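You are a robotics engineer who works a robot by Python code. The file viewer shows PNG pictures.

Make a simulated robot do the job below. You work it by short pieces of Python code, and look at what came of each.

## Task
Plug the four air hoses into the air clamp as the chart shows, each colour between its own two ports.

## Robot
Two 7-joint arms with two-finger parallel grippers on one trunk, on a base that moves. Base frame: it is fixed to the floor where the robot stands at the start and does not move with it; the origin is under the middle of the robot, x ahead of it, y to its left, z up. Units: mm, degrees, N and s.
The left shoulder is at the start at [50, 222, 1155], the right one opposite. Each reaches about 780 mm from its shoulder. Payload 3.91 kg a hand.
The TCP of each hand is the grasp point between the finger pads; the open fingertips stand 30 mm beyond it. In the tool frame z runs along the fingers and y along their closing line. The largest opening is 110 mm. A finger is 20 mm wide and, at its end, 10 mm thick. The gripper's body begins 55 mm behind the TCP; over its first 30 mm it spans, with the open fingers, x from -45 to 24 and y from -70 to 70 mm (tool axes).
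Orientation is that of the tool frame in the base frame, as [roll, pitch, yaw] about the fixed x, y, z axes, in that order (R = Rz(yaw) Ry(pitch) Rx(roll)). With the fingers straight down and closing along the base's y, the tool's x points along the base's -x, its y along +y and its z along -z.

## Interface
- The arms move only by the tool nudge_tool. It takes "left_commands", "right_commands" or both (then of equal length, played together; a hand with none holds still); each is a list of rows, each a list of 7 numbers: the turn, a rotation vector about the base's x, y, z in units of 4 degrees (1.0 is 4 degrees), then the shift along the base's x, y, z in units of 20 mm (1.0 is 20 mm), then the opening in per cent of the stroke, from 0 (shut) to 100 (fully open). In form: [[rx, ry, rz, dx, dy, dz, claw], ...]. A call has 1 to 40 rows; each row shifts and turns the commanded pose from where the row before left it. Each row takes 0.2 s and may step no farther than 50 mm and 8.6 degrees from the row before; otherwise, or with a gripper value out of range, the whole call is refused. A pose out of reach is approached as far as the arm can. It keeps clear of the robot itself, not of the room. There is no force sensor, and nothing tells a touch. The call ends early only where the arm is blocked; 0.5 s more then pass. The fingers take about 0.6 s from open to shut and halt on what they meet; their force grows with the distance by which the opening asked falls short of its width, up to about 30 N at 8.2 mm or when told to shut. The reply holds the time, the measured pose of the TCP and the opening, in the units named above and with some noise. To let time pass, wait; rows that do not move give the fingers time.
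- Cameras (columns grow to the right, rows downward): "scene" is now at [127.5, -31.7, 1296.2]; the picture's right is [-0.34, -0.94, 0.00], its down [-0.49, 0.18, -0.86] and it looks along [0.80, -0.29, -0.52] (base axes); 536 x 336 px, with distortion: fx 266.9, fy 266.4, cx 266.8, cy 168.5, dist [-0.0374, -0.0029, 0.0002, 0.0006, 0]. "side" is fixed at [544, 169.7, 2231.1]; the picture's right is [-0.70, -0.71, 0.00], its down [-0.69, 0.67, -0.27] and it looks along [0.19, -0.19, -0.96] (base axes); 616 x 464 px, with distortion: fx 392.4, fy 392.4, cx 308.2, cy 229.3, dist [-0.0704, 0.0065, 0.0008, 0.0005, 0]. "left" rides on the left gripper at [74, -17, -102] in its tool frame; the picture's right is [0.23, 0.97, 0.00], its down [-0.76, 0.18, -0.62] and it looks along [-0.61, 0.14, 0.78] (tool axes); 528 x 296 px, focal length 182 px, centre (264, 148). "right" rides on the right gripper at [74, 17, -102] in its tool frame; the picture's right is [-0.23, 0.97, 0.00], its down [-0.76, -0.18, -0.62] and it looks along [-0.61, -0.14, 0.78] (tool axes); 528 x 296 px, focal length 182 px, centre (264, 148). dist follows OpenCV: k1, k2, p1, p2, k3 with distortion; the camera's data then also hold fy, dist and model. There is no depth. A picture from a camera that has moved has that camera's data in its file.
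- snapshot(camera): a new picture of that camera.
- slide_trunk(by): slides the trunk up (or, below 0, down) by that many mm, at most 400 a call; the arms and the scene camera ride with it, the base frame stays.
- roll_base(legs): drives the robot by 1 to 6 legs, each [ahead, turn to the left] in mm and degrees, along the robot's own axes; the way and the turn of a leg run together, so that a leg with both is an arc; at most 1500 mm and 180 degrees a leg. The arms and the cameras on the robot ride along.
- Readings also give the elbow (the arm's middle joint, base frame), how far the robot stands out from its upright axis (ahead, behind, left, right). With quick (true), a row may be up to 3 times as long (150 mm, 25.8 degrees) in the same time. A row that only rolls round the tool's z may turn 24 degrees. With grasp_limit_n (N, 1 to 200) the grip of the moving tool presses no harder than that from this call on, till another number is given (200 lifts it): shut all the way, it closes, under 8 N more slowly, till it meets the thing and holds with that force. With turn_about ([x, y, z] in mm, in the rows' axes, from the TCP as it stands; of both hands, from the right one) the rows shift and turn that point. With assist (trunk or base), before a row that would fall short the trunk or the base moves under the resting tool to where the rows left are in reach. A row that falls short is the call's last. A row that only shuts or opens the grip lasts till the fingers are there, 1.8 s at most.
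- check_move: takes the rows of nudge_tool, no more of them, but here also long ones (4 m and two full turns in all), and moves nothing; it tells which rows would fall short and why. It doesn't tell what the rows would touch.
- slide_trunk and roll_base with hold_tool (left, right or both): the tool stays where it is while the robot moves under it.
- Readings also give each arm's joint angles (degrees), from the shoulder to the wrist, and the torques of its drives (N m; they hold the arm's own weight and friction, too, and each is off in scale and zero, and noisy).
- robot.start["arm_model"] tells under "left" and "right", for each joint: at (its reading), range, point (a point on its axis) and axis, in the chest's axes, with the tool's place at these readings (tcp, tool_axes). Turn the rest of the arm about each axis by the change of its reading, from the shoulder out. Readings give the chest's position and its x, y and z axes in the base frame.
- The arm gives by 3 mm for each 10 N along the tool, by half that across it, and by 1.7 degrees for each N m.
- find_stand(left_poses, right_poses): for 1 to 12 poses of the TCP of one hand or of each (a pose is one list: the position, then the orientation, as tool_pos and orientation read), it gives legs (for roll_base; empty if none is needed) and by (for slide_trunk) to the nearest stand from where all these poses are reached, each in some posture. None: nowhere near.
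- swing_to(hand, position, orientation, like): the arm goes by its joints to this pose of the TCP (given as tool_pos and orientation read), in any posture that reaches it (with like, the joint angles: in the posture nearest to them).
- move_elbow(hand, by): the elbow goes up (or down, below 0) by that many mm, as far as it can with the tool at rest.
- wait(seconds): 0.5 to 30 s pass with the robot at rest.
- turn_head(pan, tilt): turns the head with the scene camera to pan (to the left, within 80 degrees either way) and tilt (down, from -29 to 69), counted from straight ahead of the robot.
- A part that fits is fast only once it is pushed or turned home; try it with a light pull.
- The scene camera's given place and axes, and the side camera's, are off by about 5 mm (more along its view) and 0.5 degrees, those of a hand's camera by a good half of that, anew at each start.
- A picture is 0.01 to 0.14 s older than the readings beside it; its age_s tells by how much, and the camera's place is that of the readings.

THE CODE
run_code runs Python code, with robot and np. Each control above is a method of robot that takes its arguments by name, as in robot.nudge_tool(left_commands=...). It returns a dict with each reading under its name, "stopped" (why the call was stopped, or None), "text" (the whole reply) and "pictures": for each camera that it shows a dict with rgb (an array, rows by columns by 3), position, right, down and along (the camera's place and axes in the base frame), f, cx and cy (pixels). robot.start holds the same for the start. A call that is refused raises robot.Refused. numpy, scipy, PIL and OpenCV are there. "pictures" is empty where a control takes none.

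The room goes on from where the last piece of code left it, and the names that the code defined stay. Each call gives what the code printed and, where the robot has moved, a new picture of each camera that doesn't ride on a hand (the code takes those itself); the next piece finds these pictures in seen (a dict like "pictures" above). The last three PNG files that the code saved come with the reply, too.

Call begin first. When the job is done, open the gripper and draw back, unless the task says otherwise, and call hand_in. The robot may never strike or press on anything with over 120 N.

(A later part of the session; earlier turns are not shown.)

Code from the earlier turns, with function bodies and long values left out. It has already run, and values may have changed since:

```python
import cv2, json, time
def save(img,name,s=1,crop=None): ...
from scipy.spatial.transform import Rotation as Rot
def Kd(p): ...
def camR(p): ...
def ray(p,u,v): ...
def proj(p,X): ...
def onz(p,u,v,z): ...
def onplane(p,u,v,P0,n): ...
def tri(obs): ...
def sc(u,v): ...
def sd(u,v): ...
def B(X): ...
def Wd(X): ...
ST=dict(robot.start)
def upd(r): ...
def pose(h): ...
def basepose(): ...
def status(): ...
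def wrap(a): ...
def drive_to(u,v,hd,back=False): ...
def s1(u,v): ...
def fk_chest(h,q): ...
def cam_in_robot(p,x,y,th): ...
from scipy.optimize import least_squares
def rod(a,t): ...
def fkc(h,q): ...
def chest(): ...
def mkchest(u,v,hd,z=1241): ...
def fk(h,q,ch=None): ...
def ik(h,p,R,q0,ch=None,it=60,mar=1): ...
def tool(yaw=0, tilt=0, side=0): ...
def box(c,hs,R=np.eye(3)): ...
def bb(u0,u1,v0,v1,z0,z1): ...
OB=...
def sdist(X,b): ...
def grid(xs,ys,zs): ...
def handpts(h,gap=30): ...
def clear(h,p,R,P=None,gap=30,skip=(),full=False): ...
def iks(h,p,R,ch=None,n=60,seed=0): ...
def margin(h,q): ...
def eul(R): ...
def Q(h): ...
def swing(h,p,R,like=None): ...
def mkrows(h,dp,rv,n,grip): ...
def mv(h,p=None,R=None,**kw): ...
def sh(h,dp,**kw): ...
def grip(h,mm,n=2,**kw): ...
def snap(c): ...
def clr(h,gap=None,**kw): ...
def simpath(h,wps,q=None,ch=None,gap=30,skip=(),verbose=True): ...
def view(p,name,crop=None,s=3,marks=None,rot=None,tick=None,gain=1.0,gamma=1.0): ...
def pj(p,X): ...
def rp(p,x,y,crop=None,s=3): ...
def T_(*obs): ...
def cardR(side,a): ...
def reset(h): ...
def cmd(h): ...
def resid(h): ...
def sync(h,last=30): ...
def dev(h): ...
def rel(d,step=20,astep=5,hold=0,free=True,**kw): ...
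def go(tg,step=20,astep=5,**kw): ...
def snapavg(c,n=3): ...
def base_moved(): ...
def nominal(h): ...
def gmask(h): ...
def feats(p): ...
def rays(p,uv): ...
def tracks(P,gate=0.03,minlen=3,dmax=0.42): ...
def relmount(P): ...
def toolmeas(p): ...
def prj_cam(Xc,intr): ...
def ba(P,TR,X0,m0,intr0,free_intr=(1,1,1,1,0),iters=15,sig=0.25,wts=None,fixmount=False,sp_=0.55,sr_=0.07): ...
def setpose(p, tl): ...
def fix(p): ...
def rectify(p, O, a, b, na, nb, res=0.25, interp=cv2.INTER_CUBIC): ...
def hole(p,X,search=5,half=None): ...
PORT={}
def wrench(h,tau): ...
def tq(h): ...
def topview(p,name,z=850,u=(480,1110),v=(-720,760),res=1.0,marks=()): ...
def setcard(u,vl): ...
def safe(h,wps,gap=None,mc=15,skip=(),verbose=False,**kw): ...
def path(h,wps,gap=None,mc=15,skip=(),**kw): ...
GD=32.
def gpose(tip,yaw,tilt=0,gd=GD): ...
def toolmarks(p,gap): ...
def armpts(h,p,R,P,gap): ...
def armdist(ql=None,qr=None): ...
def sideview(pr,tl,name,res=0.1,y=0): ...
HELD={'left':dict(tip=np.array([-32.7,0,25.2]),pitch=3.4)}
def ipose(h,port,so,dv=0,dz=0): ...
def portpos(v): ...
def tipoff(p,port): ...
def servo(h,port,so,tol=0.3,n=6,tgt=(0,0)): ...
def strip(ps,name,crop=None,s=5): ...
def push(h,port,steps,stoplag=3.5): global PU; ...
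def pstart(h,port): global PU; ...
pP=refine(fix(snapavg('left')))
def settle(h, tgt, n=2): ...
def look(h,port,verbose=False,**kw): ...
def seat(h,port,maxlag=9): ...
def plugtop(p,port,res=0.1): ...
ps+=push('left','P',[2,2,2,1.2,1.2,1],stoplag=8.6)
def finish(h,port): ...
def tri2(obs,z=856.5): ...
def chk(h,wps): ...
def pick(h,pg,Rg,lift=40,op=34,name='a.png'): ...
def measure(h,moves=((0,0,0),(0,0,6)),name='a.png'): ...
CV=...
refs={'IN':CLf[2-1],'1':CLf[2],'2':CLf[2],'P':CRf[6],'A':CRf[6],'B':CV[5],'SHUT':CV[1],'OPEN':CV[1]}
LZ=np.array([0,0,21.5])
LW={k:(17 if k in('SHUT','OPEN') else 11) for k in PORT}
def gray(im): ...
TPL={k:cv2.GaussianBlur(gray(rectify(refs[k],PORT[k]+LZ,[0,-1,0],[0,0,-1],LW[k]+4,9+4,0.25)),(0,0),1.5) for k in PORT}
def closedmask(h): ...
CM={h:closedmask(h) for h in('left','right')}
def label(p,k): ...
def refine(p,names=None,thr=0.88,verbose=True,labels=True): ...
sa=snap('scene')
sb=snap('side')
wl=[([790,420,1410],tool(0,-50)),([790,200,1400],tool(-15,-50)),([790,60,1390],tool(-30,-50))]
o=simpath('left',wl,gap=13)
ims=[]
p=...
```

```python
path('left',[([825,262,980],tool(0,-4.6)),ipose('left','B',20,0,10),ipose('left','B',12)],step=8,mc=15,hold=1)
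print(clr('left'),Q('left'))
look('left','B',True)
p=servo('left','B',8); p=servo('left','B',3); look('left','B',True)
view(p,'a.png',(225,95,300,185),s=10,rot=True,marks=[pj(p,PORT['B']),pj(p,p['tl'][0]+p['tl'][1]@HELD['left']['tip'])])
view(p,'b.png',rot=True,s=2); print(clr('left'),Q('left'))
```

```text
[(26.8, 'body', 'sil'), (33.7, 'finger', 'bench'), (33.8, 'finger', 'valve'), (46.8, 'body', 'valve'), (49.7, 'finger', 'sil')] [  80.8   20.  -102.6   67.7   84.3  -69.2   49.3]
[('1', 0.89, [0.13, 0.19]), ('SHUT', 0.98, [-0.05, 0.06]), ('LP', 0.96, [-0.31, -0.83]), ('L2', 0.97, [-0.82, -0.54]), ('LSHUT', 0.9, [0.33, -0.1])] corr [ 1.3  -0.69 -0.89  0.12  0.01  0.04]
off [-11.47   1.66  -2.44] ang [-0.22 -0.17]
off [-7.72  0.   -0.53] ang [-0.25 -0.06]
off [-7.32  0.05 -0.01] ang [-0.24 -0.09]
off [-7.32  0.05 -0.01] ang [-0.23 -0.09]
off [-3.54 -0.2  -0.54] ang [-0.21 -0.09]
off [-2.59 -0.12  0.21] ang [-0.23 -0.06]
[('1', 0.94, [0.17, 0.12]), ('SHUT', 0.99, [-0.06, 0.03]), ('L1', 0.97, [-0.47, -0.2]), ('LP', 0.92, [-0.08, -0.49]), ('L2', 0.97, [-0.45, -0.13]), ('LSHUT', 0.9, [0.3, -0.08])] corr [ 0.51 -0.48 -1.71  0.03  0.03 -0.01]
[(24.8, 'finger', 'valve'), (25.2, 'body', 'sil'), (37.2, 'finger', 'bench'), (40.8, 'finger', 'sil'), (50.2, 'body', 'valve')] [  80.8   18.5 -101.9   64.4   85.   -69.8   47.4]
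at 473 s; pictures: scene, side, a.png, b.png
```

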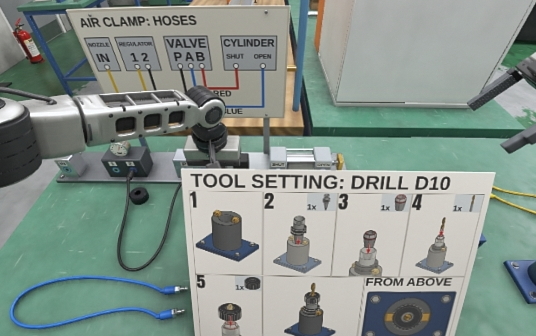

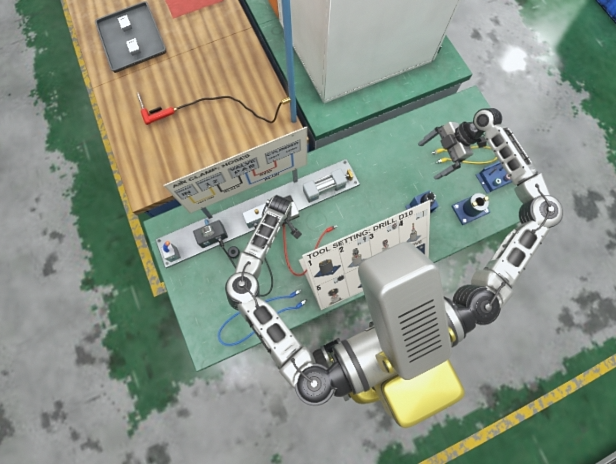

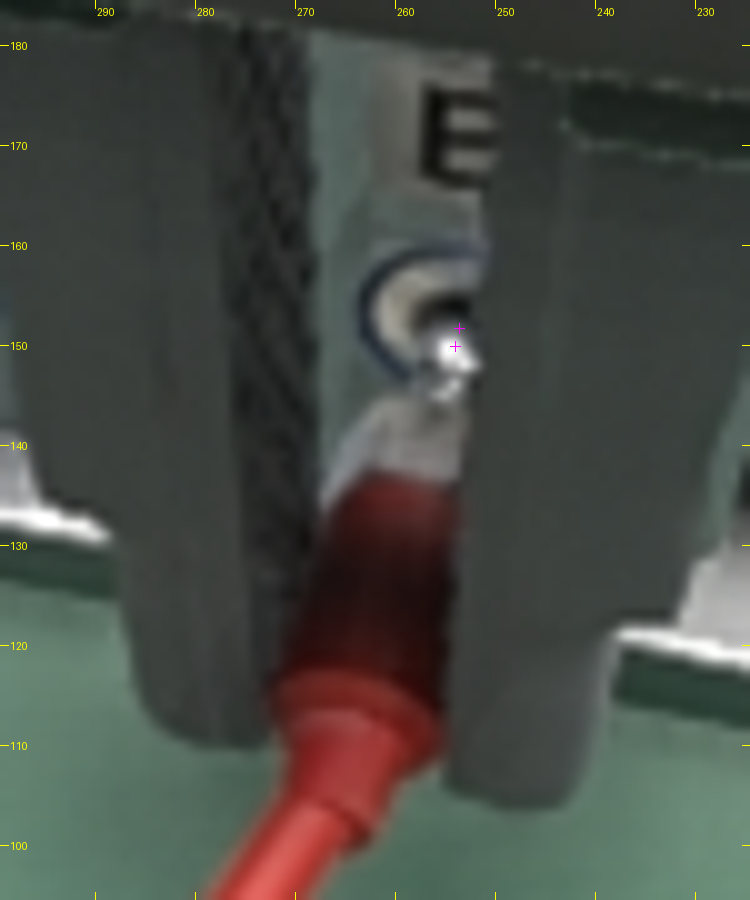

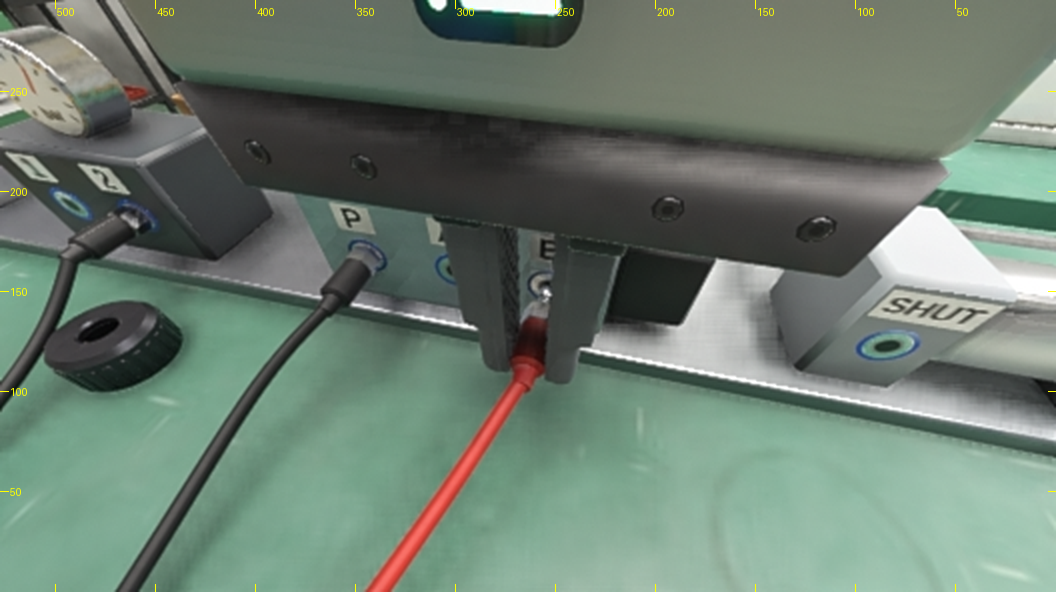

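```python
def seat(h,port):
    out=[pstart(h,port)]
    for i in range(24):
        d=tipoff(out[-1],port)[0][0]; lag=PU['c']-d
        if d<3 and lag>3.5: print('BLOCKED EARLY'); return out,False
        if d>12.3 and lag>8.2: print('HOME'); return out,True
        if lag>9.5: print('STUCK'); return out,False
        out+=push(h,port,[2 if lag<4 else 1.3],stoplag=99)
    return out,False
ps,ok=seat('left','B'); strip(ps[-12:],'a.png')
```

```text
cmd -0.6 off [-1.35 -0.13  0.89] lag 0.8 ang [-0.24 -0.05] F [ 1.91 -1.14 -2.  ] gap 12.2
cmd 1.4 off [ 0.95 -0.7   0.66] lag 0.5 ang [-0.25 -0.06] F [ 0.58  1.53 -1.81] gap 12.2
cmd 3.4 off [ 2.41 -0.2   0.32] lag 1.0 ang [-0.21 -0.18] F [-6.17  2.04  0.84] gap 12.2
cmd 5.4 off [ 3.69 -0.21  0.13] lag 1.7 ang [-0.2  -0.24] F [ 4.78 -1.35 -2.19] gap 12.2
cmd 7.4 off [ 4.95 -0.18  0.24] lag 2.5 ang [-0.03 -0.22] F [-0.26  1.42 -0.23] gap 12.2
cmd 9.4 off [ 6.55 -0.02  0.25] lag 2.9 ang [-0.05 -0.27] F [-0.63  1.05 -0.43] gap 12.2
cmd 11.4 off [ 7.61 -0.05  0.29] lag 3.8 ang [-0.08 -0.3 ] F [ 7.19 -0.32 -2.44] gap 12.2
cmd 13.4 off [8.23 0.06 0.17] lag 5.2 ang [-0.12 -0.58] F [12.18 -1.81 -3.38] gap 12.2
cmd 14.7 off [ 8.67 -0.01  0.23] lag 6.0 ang [-0.09 -0.69] F [14.38 -2.07 -4.05] gap 12.2
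cmd 16.0 off [ 9.05 -0.    0.19] lag 7.0 ang [-0.07 -0.84] F [16.65 -2.26 -4.1 ] gap 12.2
cmd 17.3 off [9.42 0.01 0.17] lag 7.9 ang [-0.07 -1.04] F [18.75 -2.43 -4.15] gap 12.2
cmd 18.6 off [ 9.68 -0.    0.24] lag 8.9 ang [-0.15 -1.15] F [21.69 -1.93 -4.68] gap 12.2
cmd 19.9 off [12.7   0.04  0.02] lag 7.2 ang [-0.21 -0.85] F [19.59 -1.84 -5.5 ] gap 12.2
cmd 21.2 off [13.51  0.05 -0.03] lag 7.7 ang [-0.11 -1.  ] F [20.13 -2.47 -4.43] gap 12.2
cmd 22.5 off [13.52  0.04 -0.03] lag 9.0 ang [-0.11 -1.01] F [17.21  0.72 -3.1 ] gap 12.2
HOME
at 481 s; pictures: scene, side, a.png
```

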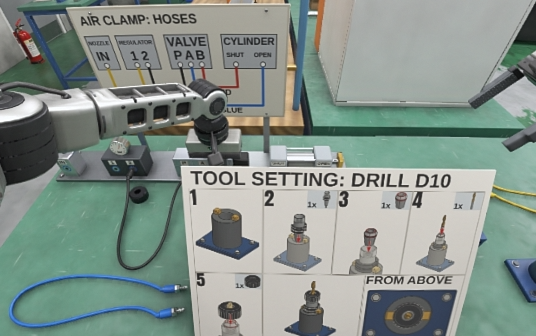

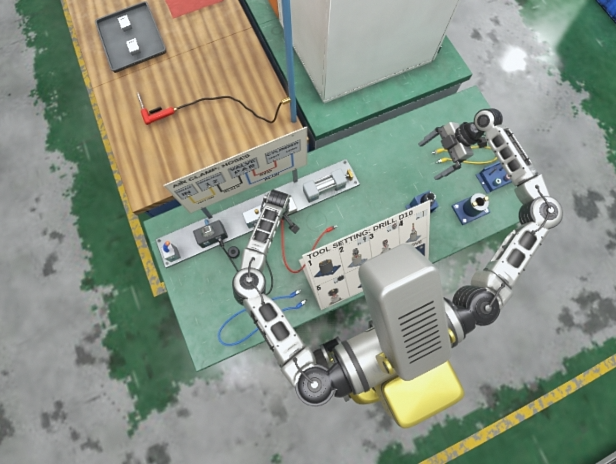

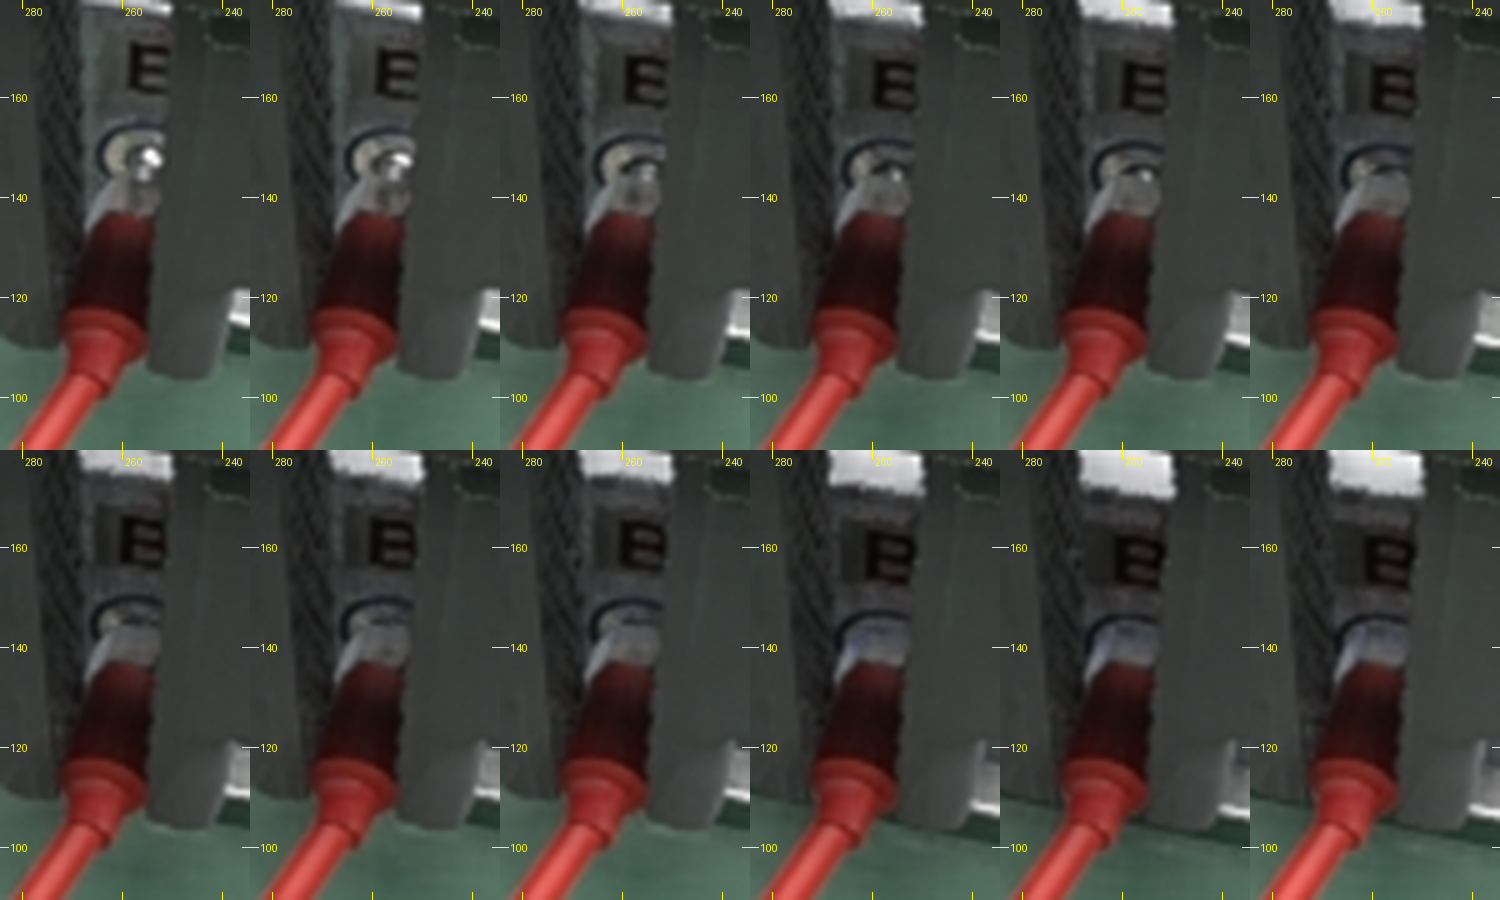

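```python
finish('left','B')
path('left',[([820,330,1060],tool(0,-5)),([760,450,1180],tool(0,0))],mc=20); grip('left',110)
path('right',[([790,-120,1150],tool(50,-15)),([810,0,1070],tool(10,0))],mc=25,hold=1); va=fix(snapavg('right'))
path('right',[([790,70,1040],tool(-40,0)),([785,80,980],tool(-60,-3))],mc=20,hold=1); vb=fix(snapavg('right')); sync('right')
ims=[np.array(topview(p,None,z=856.5,u=(720,830),v=(20,170),res=0.19)) for p in (va,vb)]
save(np.hstack(ims),'a.png'); view(vb,'b.png',rot=True,s=2); status(); print(clr('right'))
```

```text
cmd 18.0 off [13.56  0.02  0.04] lag 4.5 ang [-0.12 -0.53] F [ 7.42 -0.04  0.18] gap 12.2
cmd 13.5 off [13.57  0.05  0.13] lag -0.0 ang [-0.06  0.01] F [-2.98  1.82  2.88] gap 12.2
cmd 11.1 off [13.56  0.03  0.19] lag -2.4 ang [-0.08  0.29] F [-2.93  0.67  1.9 ] gap 12.2
cmd 8.9 off [13.52  0.07  0.26] lag -4.6 ang [-0.09  0.79] F [-16.34   4.08   5.72] gap 12.2
cmd 13.5 off [13.5   0.02  0.14] lag 0.0 ang [-0.12  0.11] F [ 1.67 -0.35  0.44] gap 12.2
t 503.0 base [296.79 155.12   0.6 ] chest [ 296.85  152.06 1238.6 ] trunk [-482.0, 1.0] out [554.0, 293.0, 511.0, 353.0]
left [ 760.83  452.55 1179.  ] x [-1.0, -0.0, 0.002] z [-0.002, 0.002, -1.0] gap 110.1 elb [ 522.47  606.62 1305.8 ] q [110.3, 53.0, -94.4, 89.3, 102.3, -102.0, 36.4]
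right [784.87  81.1  981.4 ] x [-0.496, 0.867, -0.045] z [0.027, -0.037, -0.999] gap 110.1 elb [ 634.45 -126.93 1303.  ] q [105.1, 14.5, -125.7, 83.7, 107.6, -62.4, 121.4]
[(41.4, 'finger', 'cyl'), (45.7, 'body', 'card'), (56.9, 'cam', 'rib1'), (71.8, 'cam', 'card'), (75.7, 'fore', 'card')]
at 503 s; pictures: scene, side, a.png, b.png
```

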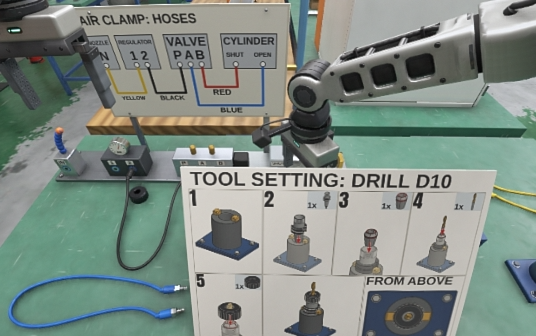

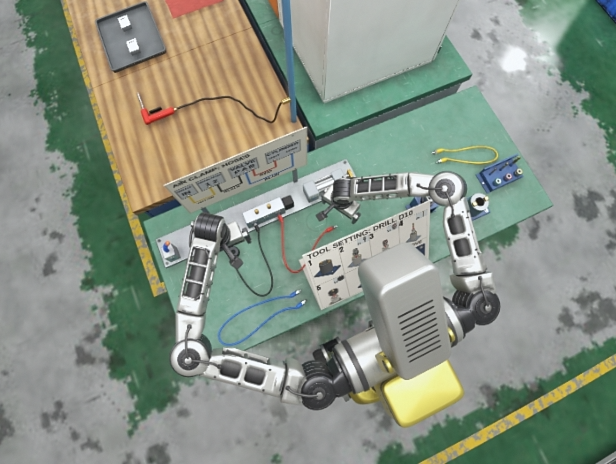

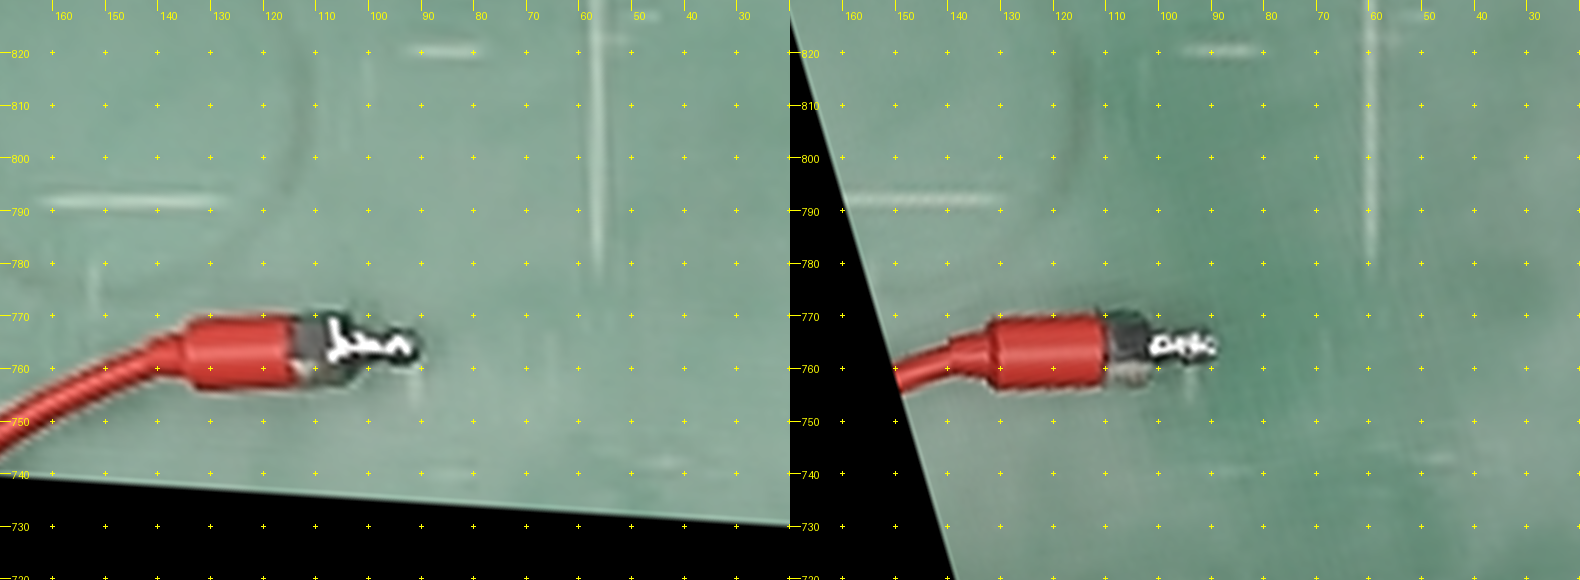

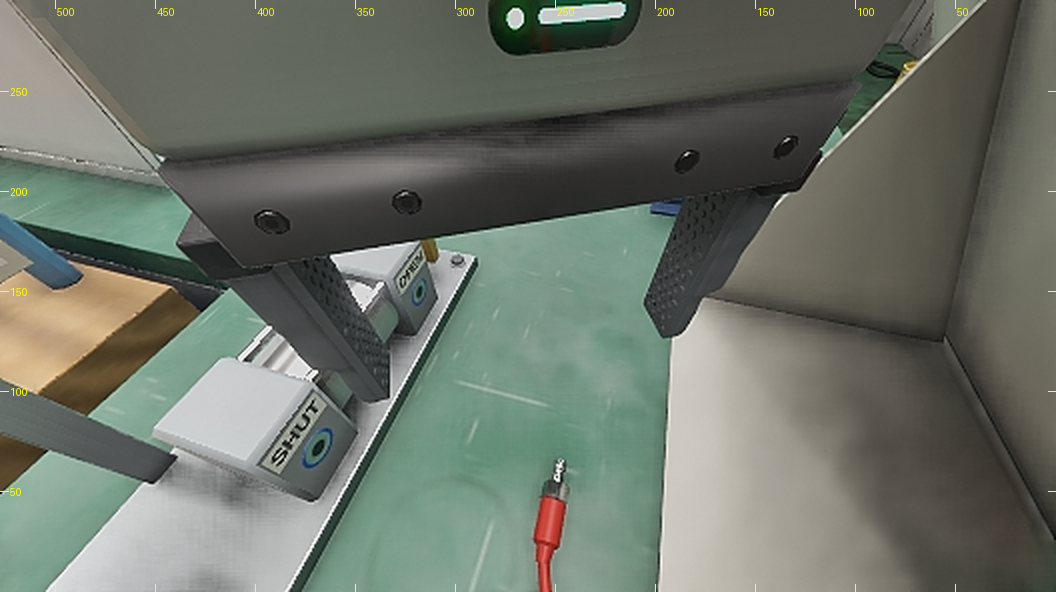

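```python
def setcard(u,vl):
    OB['card']=box([u+76,vl-210,985],[2,211,152],Rot.from_euler('y',30,degrees=True).as_matrix())
    for k,dv in(('rib1',84),('rib2',336)):
        OB[k]=box(np.array([u+152,vl-dv,953])-25*np.array([np.cos(np.radians(15)),0,np.sin(np.radians(15))]),[26,3,106],Rot.from_euler('y',-15,degrees=True).as_matrix())
    OB['foot']=bb(u,u+191,vl-420,vl,850,854)
setcard(513,268)
pg,Rg=gpose([764,89.5],-88,-4)
simpath('right',[(pg+[20,0,100],Rg),(pg+[0,0,50],Rg),(pg,Rg)],gap=34,skip=('bench',))
```

```text
right [782.82 123.17 980.74] ok True margin 20.5 (45.7, 'body', 'card') [ 104.6     5.51 -126.49   76.79  112.8   -64.49  149.75]
right [762.82 123.17 930.74] ok True margin 17.1 (38.0, 'fore', 'card') [ 100.5     4.48 -129.89   79.47  108.8   -58.42  154.45]
right [762.82 123.17 880.74] ok True margin 14.6 (13.4, 'fore', 'card') [  93.99    2.21 -132.41   74.36  106.31  -54.73  154.16]
at 503 s; pictures: none, as the robot has not moved
```

```python
def gpose(tip,yaw,tilt=0,side=0,gd=GD,z=856.5):
    d=np.array([np.cos(np.radians(yaw)),np.sin(np.radians(yaw)),0]); R=tool(yaw,tilt,side)
    c=np.array([tip[0],tip[1],z])-gd*d
    return c-R[:,2]*(25.-10*abs(np.sin(np.radians(tilt)))-16*abs(np.sin(np.radians(side)))),R
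pg,Rg=gpose([764,89.5],-88,-4,-5)
grip('right',34)
path('right',[(pg+[15,0,100],Rg)],mc=20)
upd(robot.move_elbow(hand='right',by=20)); print(Q('right'),dev('right'))
path('right',[(pg+[0,0,50],Rg),(pg+[0,0,25],Rg)],mc=20,step=10); print(clr('right'),Q('right'))
simpath('right',[(pg,Rg)],gap=34,skip=('bench',))
p=fix(snapavg('right')); topview(p,'a.png',z=856.5,u=(720,810),v=(70,170),res=0.12,marks=toolmarks(p,34))
```

```text
[ 107.     1.2 -134.    72.6  126.   -63.2  141.8] [-0.72 -1.44 -0.77  0.15 -0.27  0.15]
[(22.6, 'finger', 'bench'), (31.1, 'fore', 'card'), (39.3, 'finger', 'foot'), (47.0, 'body', 'rib1'), (48.6, 'body', 'cyl')] [  95.2    2.5 -129.9   71.   113.1  -61.   147.3]
right [764.82 123.15 879.27] ok True margin 16.0 (17.1, 'fore', 'card') [  91.75    1.5  -130.96   68.08  112.29  -59.49  146.58]
at 509 s; pictures: scene, side, a.png
```

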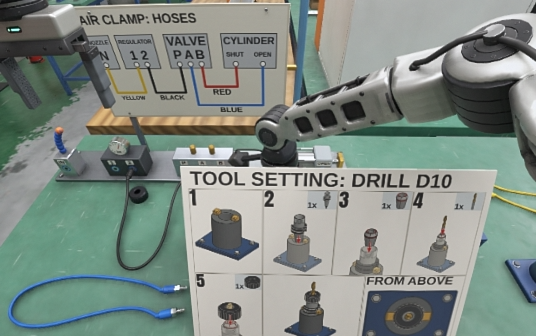

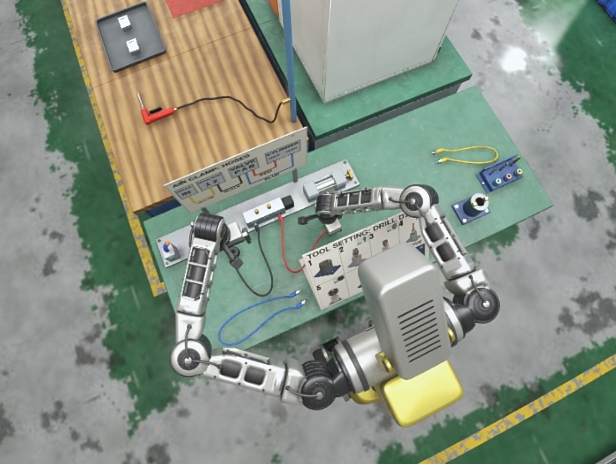

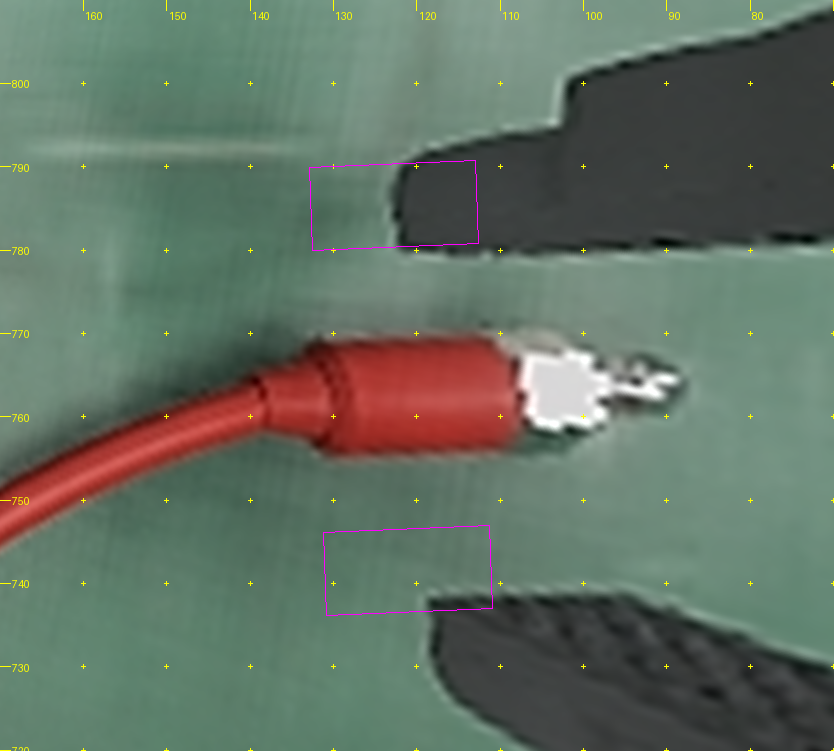

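```python
def gpose(tip,yaw,tilt=0,side=0,gd=GD,z=856.5):
    d=np.array([np.cos(np.radians(yaw)),np.sin(np.radians(yaw)),0]); R=tool(yaw,tilt,side)
    c=np.array([tip[0],tip[1],z])-gd*d
    return c-R[:,2]*(24.7+5*abs(np.sin(np.radians(tilt)))+8*abs(np.sin(np.radians(side)))),R
def pick(h,pg,Rg,lift=40,op=34,name='a.png',hover=True):
    if hover:
        grip(h,op); path(h,[(pg+[0,0,50],Rg)],mc=8,step=12)
    path(h,[(pg+[0,0,22],Rg)],hold=1,mc=8,step=12)
    e=settle(h,pg+[0,0,22]); sh(h,e*0.7+[0,0,-18],step=5,hold=1,free=False)
    e=settle(h,pg+[0,0,4]); print(clr(h)[:3])
    sh(h,e*0.5+[0,0,-4],step=3,hold=1,free=False)
    pa=fix(snapavg(h)); print(pa['tl'][0],pg)
    print('gap',grip(h,0,n=5)); pb=fix(snapavg(h))
    sh(h,[0,0,lift],step=6,hold=1); pc=fix(snapavg(h)); print('gap',ST[h+'_finger_gap'])
    strip([pa,pb,pc],name,(225,85,300,180),s=7)
pg,Rg=gpose([763.8,88.8],-88,-4,-5); print(pg)
pick('right',pg,Rg,hover=False)
```

```text
[764.86 122.65 882.09]
settle [-0.84 -1.39 -0.47]
settle [-1.33  0.45  0.85]
[(2.6, 'finger', 'bench'), (19.1, 'fore', 'card'), (31.9, 'finger', 'foot')]
[764.83 123.24 881.93] [764.86 122.65 882.09]
gap 13.2
gap 13.2
at 515 s; pictures: scene, side, a.png
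```

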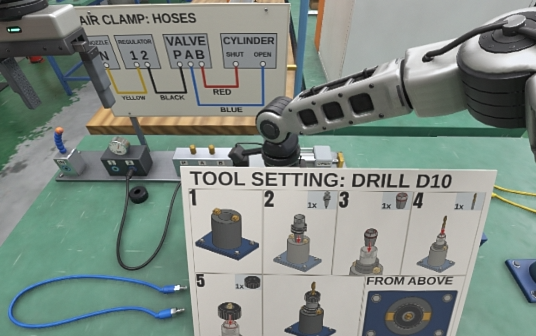

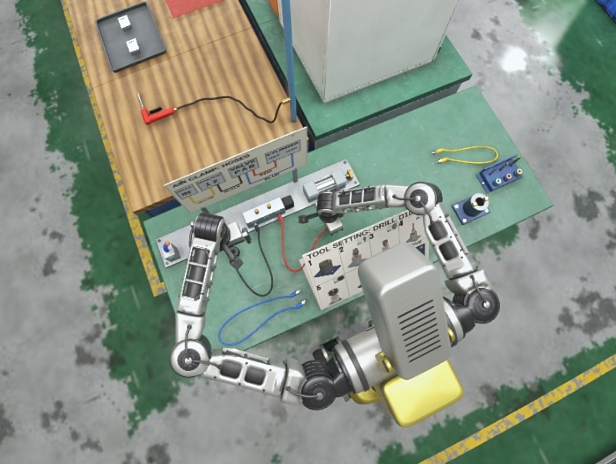

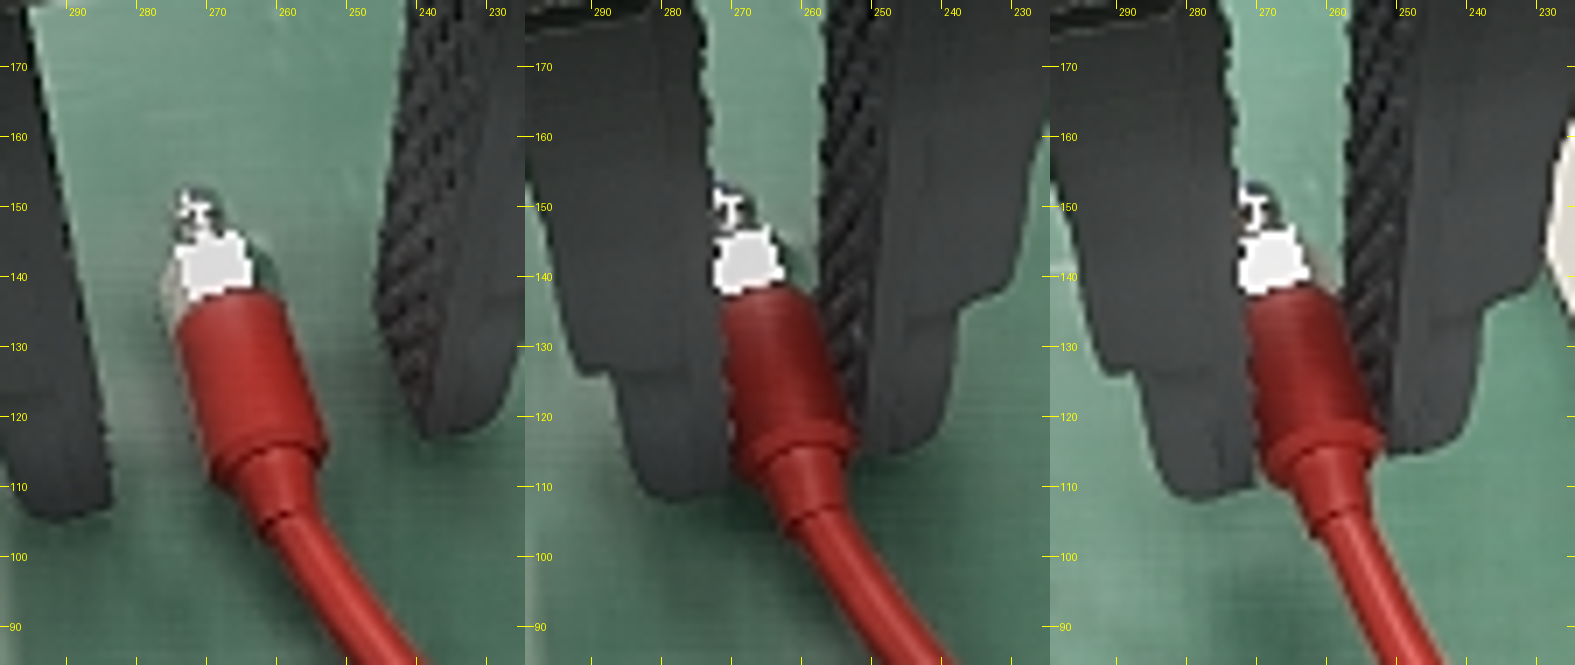

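```python
path('right',[([800,130,970],tool(-45,-4)),([822,140,1035],tool(3,-4))],mc=20,step=10)
wl=[([790,340,1120],tool(-50,-30)),([820,222,1022],tool(-85,-60))]
o=simpath('left',wl,gap=110); print([armdist(ql=x[3]) for x in o])
assert min(armdist(ql=x[3]) for x in o)>12
path('left',wl,hold=1,mc=15,step=12)
ph,po=measure('right'); view(po,'b.png',rot=True,s=2)
```

```text
left [ 790.  340. 1120.] ok True margin 17.0 (69.2, 'finger', 'card') [ 97.23  55.84 -90.75 104.63  96.28 -64.05  -2.03]
left [ 820.  222. 1022.] ok True margin 37.3 (60.5, 'finger', 'card') [ 66.48  38.24 -76.04  78.7  126.73 -50.95 -69.51]
[np.float64(78.54853837448508), np.float64(34.56002464795721)]
cam in held frame [ 20.36 203.52  26.9 ]
cam in held frame [ 20.21 204.43  33.73]
at 528 s; pictures: scene, side, a.png, b.png
```

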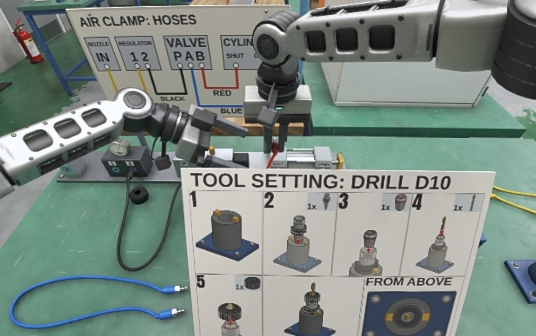

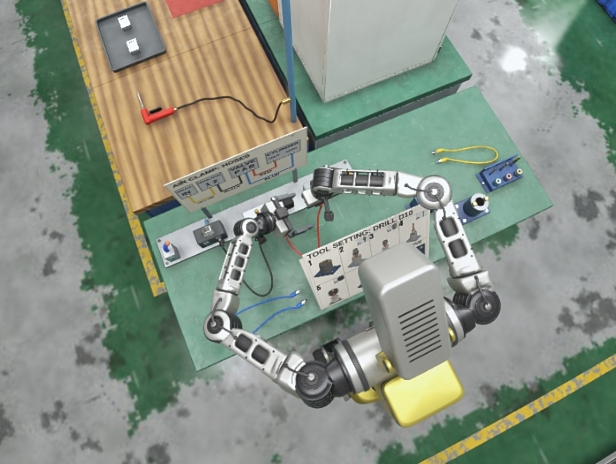

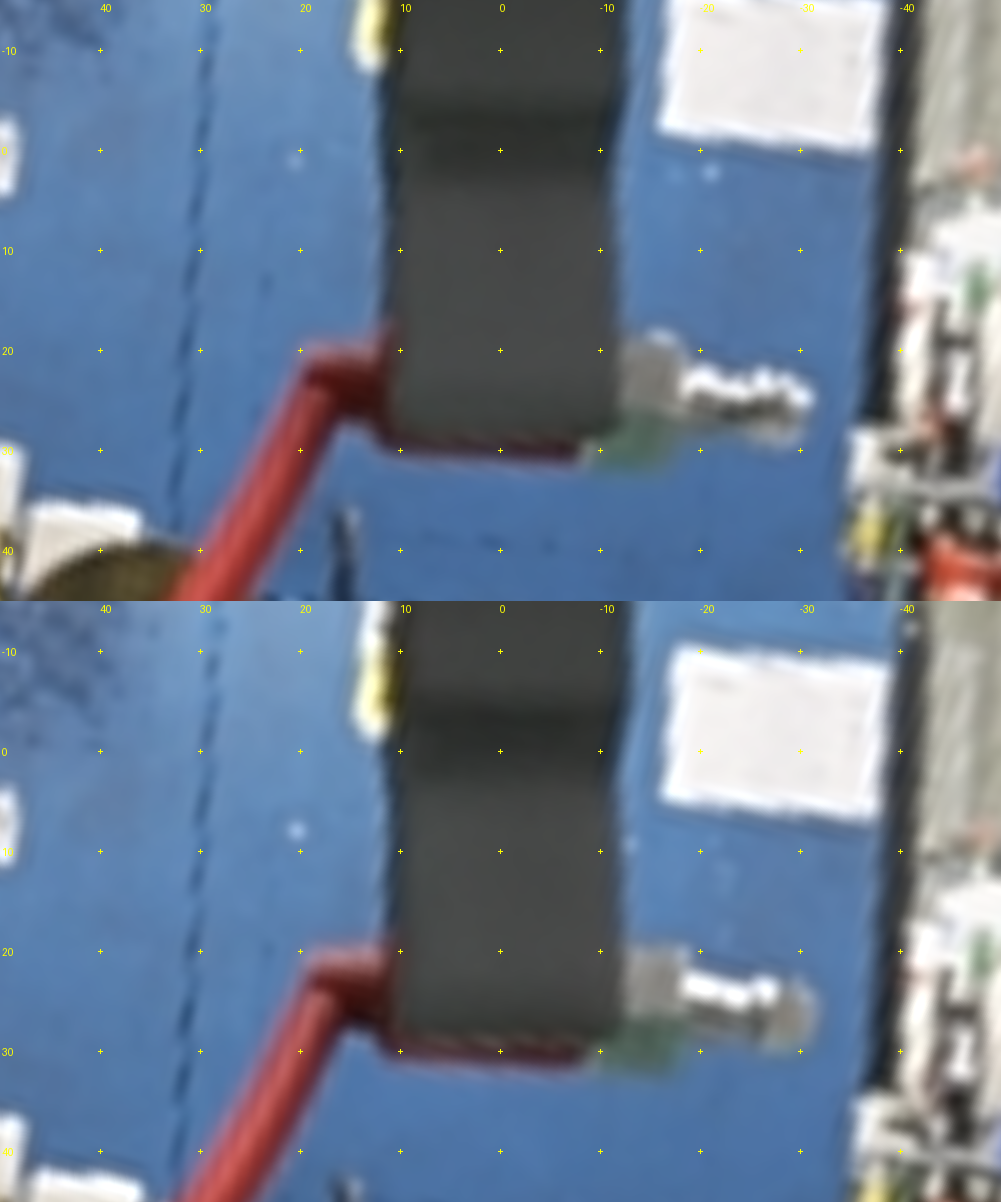

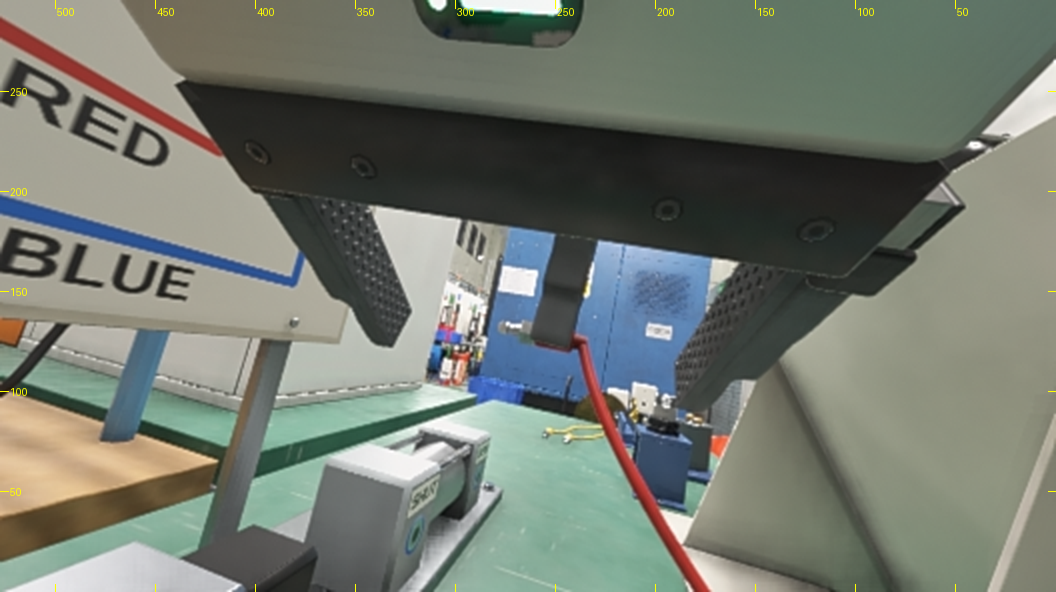

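```python
HELD['right']=dict(tip=np.array([-31.3,0,26.6]),pitch=3.2)
path('left',[([810,330,1060],tool(-70,-50)),([760,450,1180],tool(0,0))],mc=15)
path('right',[([825,130,970],tool(0,-3.2)),ipose('right','SHUT',20,0,10),ipose('right','SHUT',12)],step=8,mc=15,hold=1)
print(clr('right'),Q('right'))
look('right','SHUT',True)
p=servo('right','SHUT',8); p=servo('right','SHUT',3); look('right','SHUT',True)
view(p,'a.png',(228,95,303,185),s=10,rot=True,marks=[pj(p,PORT['SHUT']),pj(p,p['tl'][0]+p['tl'][1]@HELD['right']['tip'])])
view(p,'b.png',rot=True,s=2); print(clr('right'),Q('right'))
```

```text
[(31.0, 'finger', 'cyl'), (34.9, 'finger', 'bench'), (36.1, 'fore', 'card'), (42.7, 'body', 'cyl'), (46.4, 'elbow', 'card')] [  88.6    3.6 -118.6   57.2  102.5  -63.    52.3]
[('A', 0.93, [-0.0, 0.0]), ('OPEN', 0.95, [-0.15, 0.09]), ('LB', 0.9, [0.12, -0.08]), ('LOPEN', 0.93, [0.57, -0.37])] corr [-0.7  -0.35  0.74 -0.04 -0.01  0.01]
off [-12.21   0.23  -0.31] ang [0.14 0.23]
off [-7.88  0.48  0.19] ang [0.16 0.16]
off [-7.78  0.14  0.43] ang [0.14 0.17]
off [-8.38 -0.37  0.39] ang [0.15 0.23]
off [-8.51 -0.63  0.47] ang [0.14 0.22]
off [-7.84  0.66 -0.91] ang [0.16 0.19]
off [-7.79  0.33 -0.48] ang [0.15 0.3 ]
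off [-4.41 -0.53  0.35] ang [0.12 0.17]
off [-3.14 -0.17  0.11] ang [0.15 0.18]
[('A', 0.93, [0.02, 0.02]), ('OPEN', 0.94, [-0.05, 0.06]), ('LB', 0.89, [-0.07, -0.13]), ('LSHUT', 0.89, [0.1, -0.03]), ('LOPEN', 0.87, [0.11, -0.07])] corr [ 0.27 -0.06  0.97 -0.03 -0.01  0.02]
[(22.7, 'finger', 'cyl'), (35.3, 'fore', 'card'), (35.5, 'finger', 'bench'), (42.1, 'elbow', 'card'), (43.3, 'body', 'cyl')] [  87.7    2.5 -117.7   53.4  102.9  -64.    49.7]
at 542 s; pictures: scene, side, a.png, b.png
```

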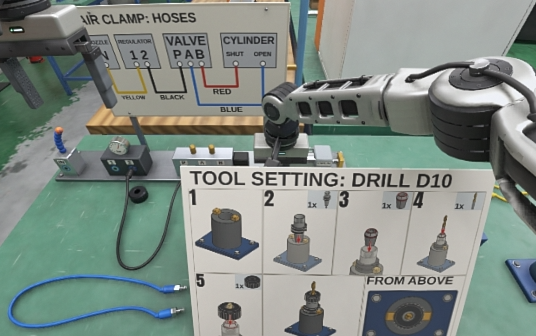

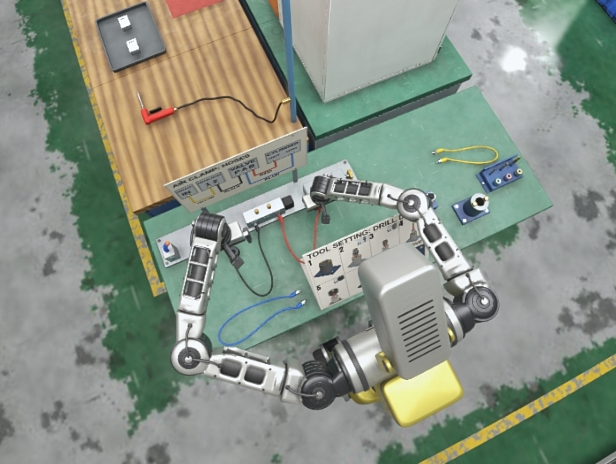

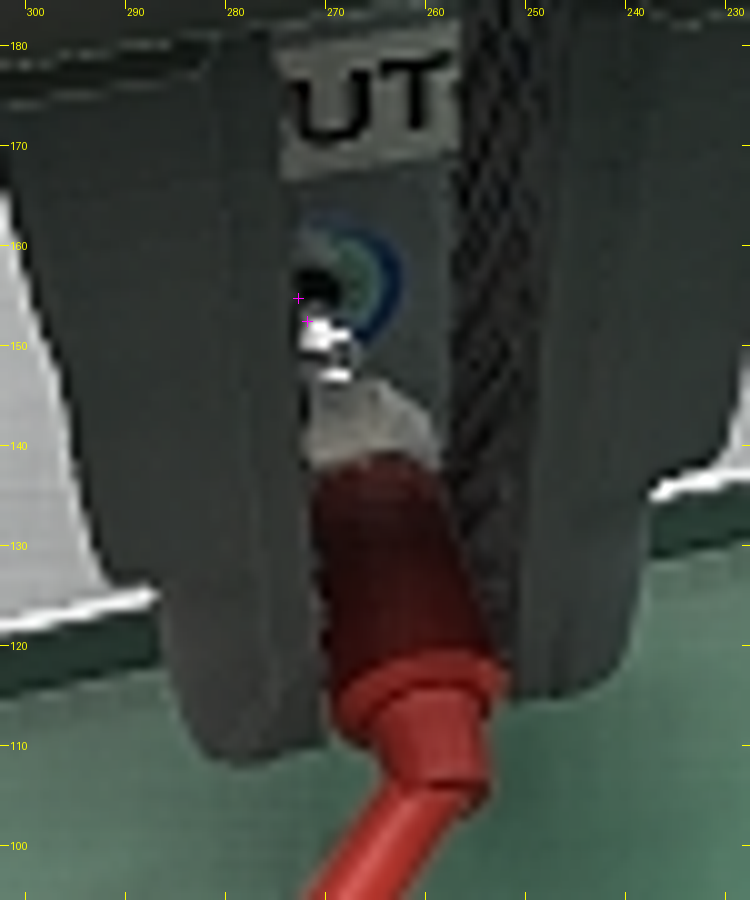

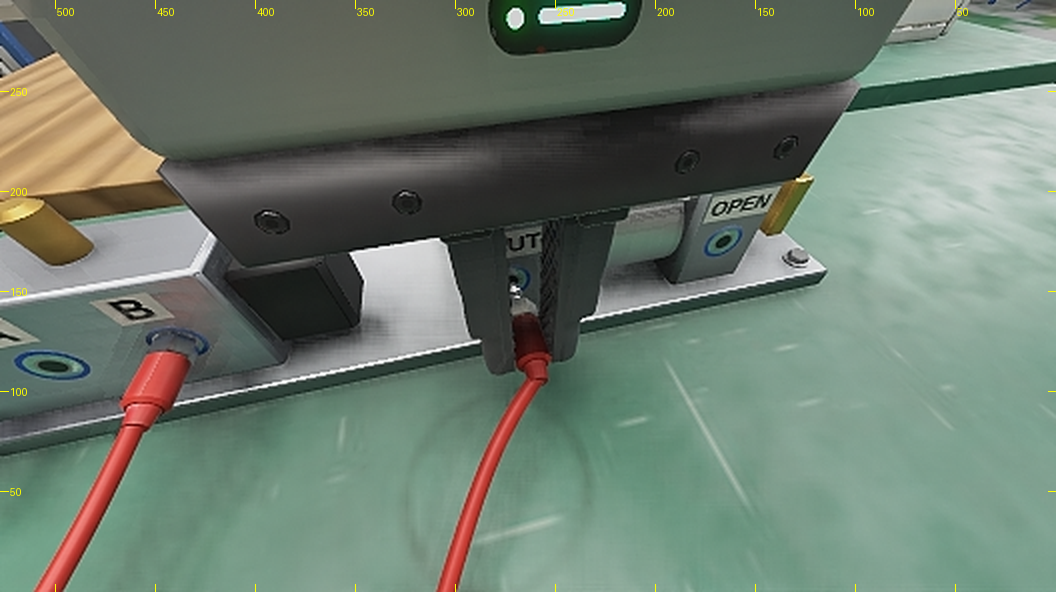

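```python
print(pj(p,p['tl'][0]+p['tl'][1]@HELD['right']['tip']),pj(p,PORT['SHUT']))
HELD['right']['tip']=np.array([-31.3,-0.7,26.6])
p=servo('right','SHUT',3,tol=0.35)
ps,ok=seat('right','SHUT'); strip(ps[-12:],'a.png'); print(clr('right'))
```

```text
[[271.77 152.39]] [[272.62 154.65]]
off [-3.14 -0.87  0.1 ] ang [0.15 0.18]
off [-2.05 -0.41 -0.01] ang [0.07 0.23]
off [-2.63  0.44 -0.21] ang [0.12 0.23]
off [-2.99  0.16  0.1 ] ang [0.12 0.18]
cmd -1.0 off [-1.35 -0.44  0.99] lag 0.4 ang [0.06 0.15] F [ 3.82  2.31 -2.49] gap 13.2
cmd 1.0 off [1.29 0.1  0.79] lag -0.3 ang [0.14 0.23] F [ 4.64  3.12 -3.02] gap 13.2
cmd 3.0 off [ 2.71 -0.07  0.77] lag 0.3 ang [ 0.04 -0.  ] F [ 8.58  4.55 -3.47] gap 13.2
cmd 5.0 off [ 3.57 -0.14  0.75] lag 1.4 ang [ 0.01 -0.03] F [13.74  6.65 -4.06] gap 13.2
cmd 7.0 off [ 5.36 -0.1   0.77] lag 1.7 ang [ 0.04 -0.18] F [ 6.55  3.81 -2.61] gap 13.2
cmd 9.0 off [ 6.73 -0.23  0.76] lag 2.3 ang [ 0.08 -0.25] F [14.34  6.04 -4.5 ] gap 13.2
cmd 11.0 off [ 7.48 -0.13  0.72] lag 3.5 ang [ 0.01 -0.34] F [18.51  7.16 -7.37] gap 13.2
cmd 13.0 off [ 8.03 -0.08  0.77] lag 5.0 ang [-0.02 -0.45] F [18.44  6.76 -7.51] gap 13.2
cmd 14.3 off [ 8.54 -0.2   0.62] lag 5.8 ang [-0.01 -0.72] F [14.47  4.97 -5.74] gap 13.2
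cmd 15.6 off [ 9.   -0.12  0.55] lag 6.6 ang [-0.05 -0.79] F [16.2   5.57 -5.73] gap 13.2
cmd 16.9 off [ 9.2  -0.06  0.47] lag 7.7 ang [-0.09 -0.82] F [21.25  7.61 -7.03] gap 13.2
cmd 18.2 off [12.01 -0.16  0.63] lag 6.2 ang [-0.02 -0.78] F [19.98  7.58 -6.74] gap 13.2
cmd 19.5 off [13.25 -0.2   0.35] lag 6.3 ang [-0.01 -0.8 ] F [25.57  9.74 -8.12] gap 13.2
cmd 20.8 off [13.31 -0.28  0.33] lag 7.5 ang [ 0.06 -0.81] F [13.24  3.64 -4.41] gap 13.2
cmd 22.1 off [13.33 -0.21  0.23] lag 8.8 ang [ 0.03 -1.32] F [31.2  11.26 -7.64] gap 13.2
HOME
[(6.7, 'finger', 'cyl'), (25.6, 'fore', 'card'), (27.8, 'elbow', 'card'), (37.2, 'finger', 'bench'), (37.8, 'upper', 'card')]
at 553 s; pictures: scene, side, a.png
```

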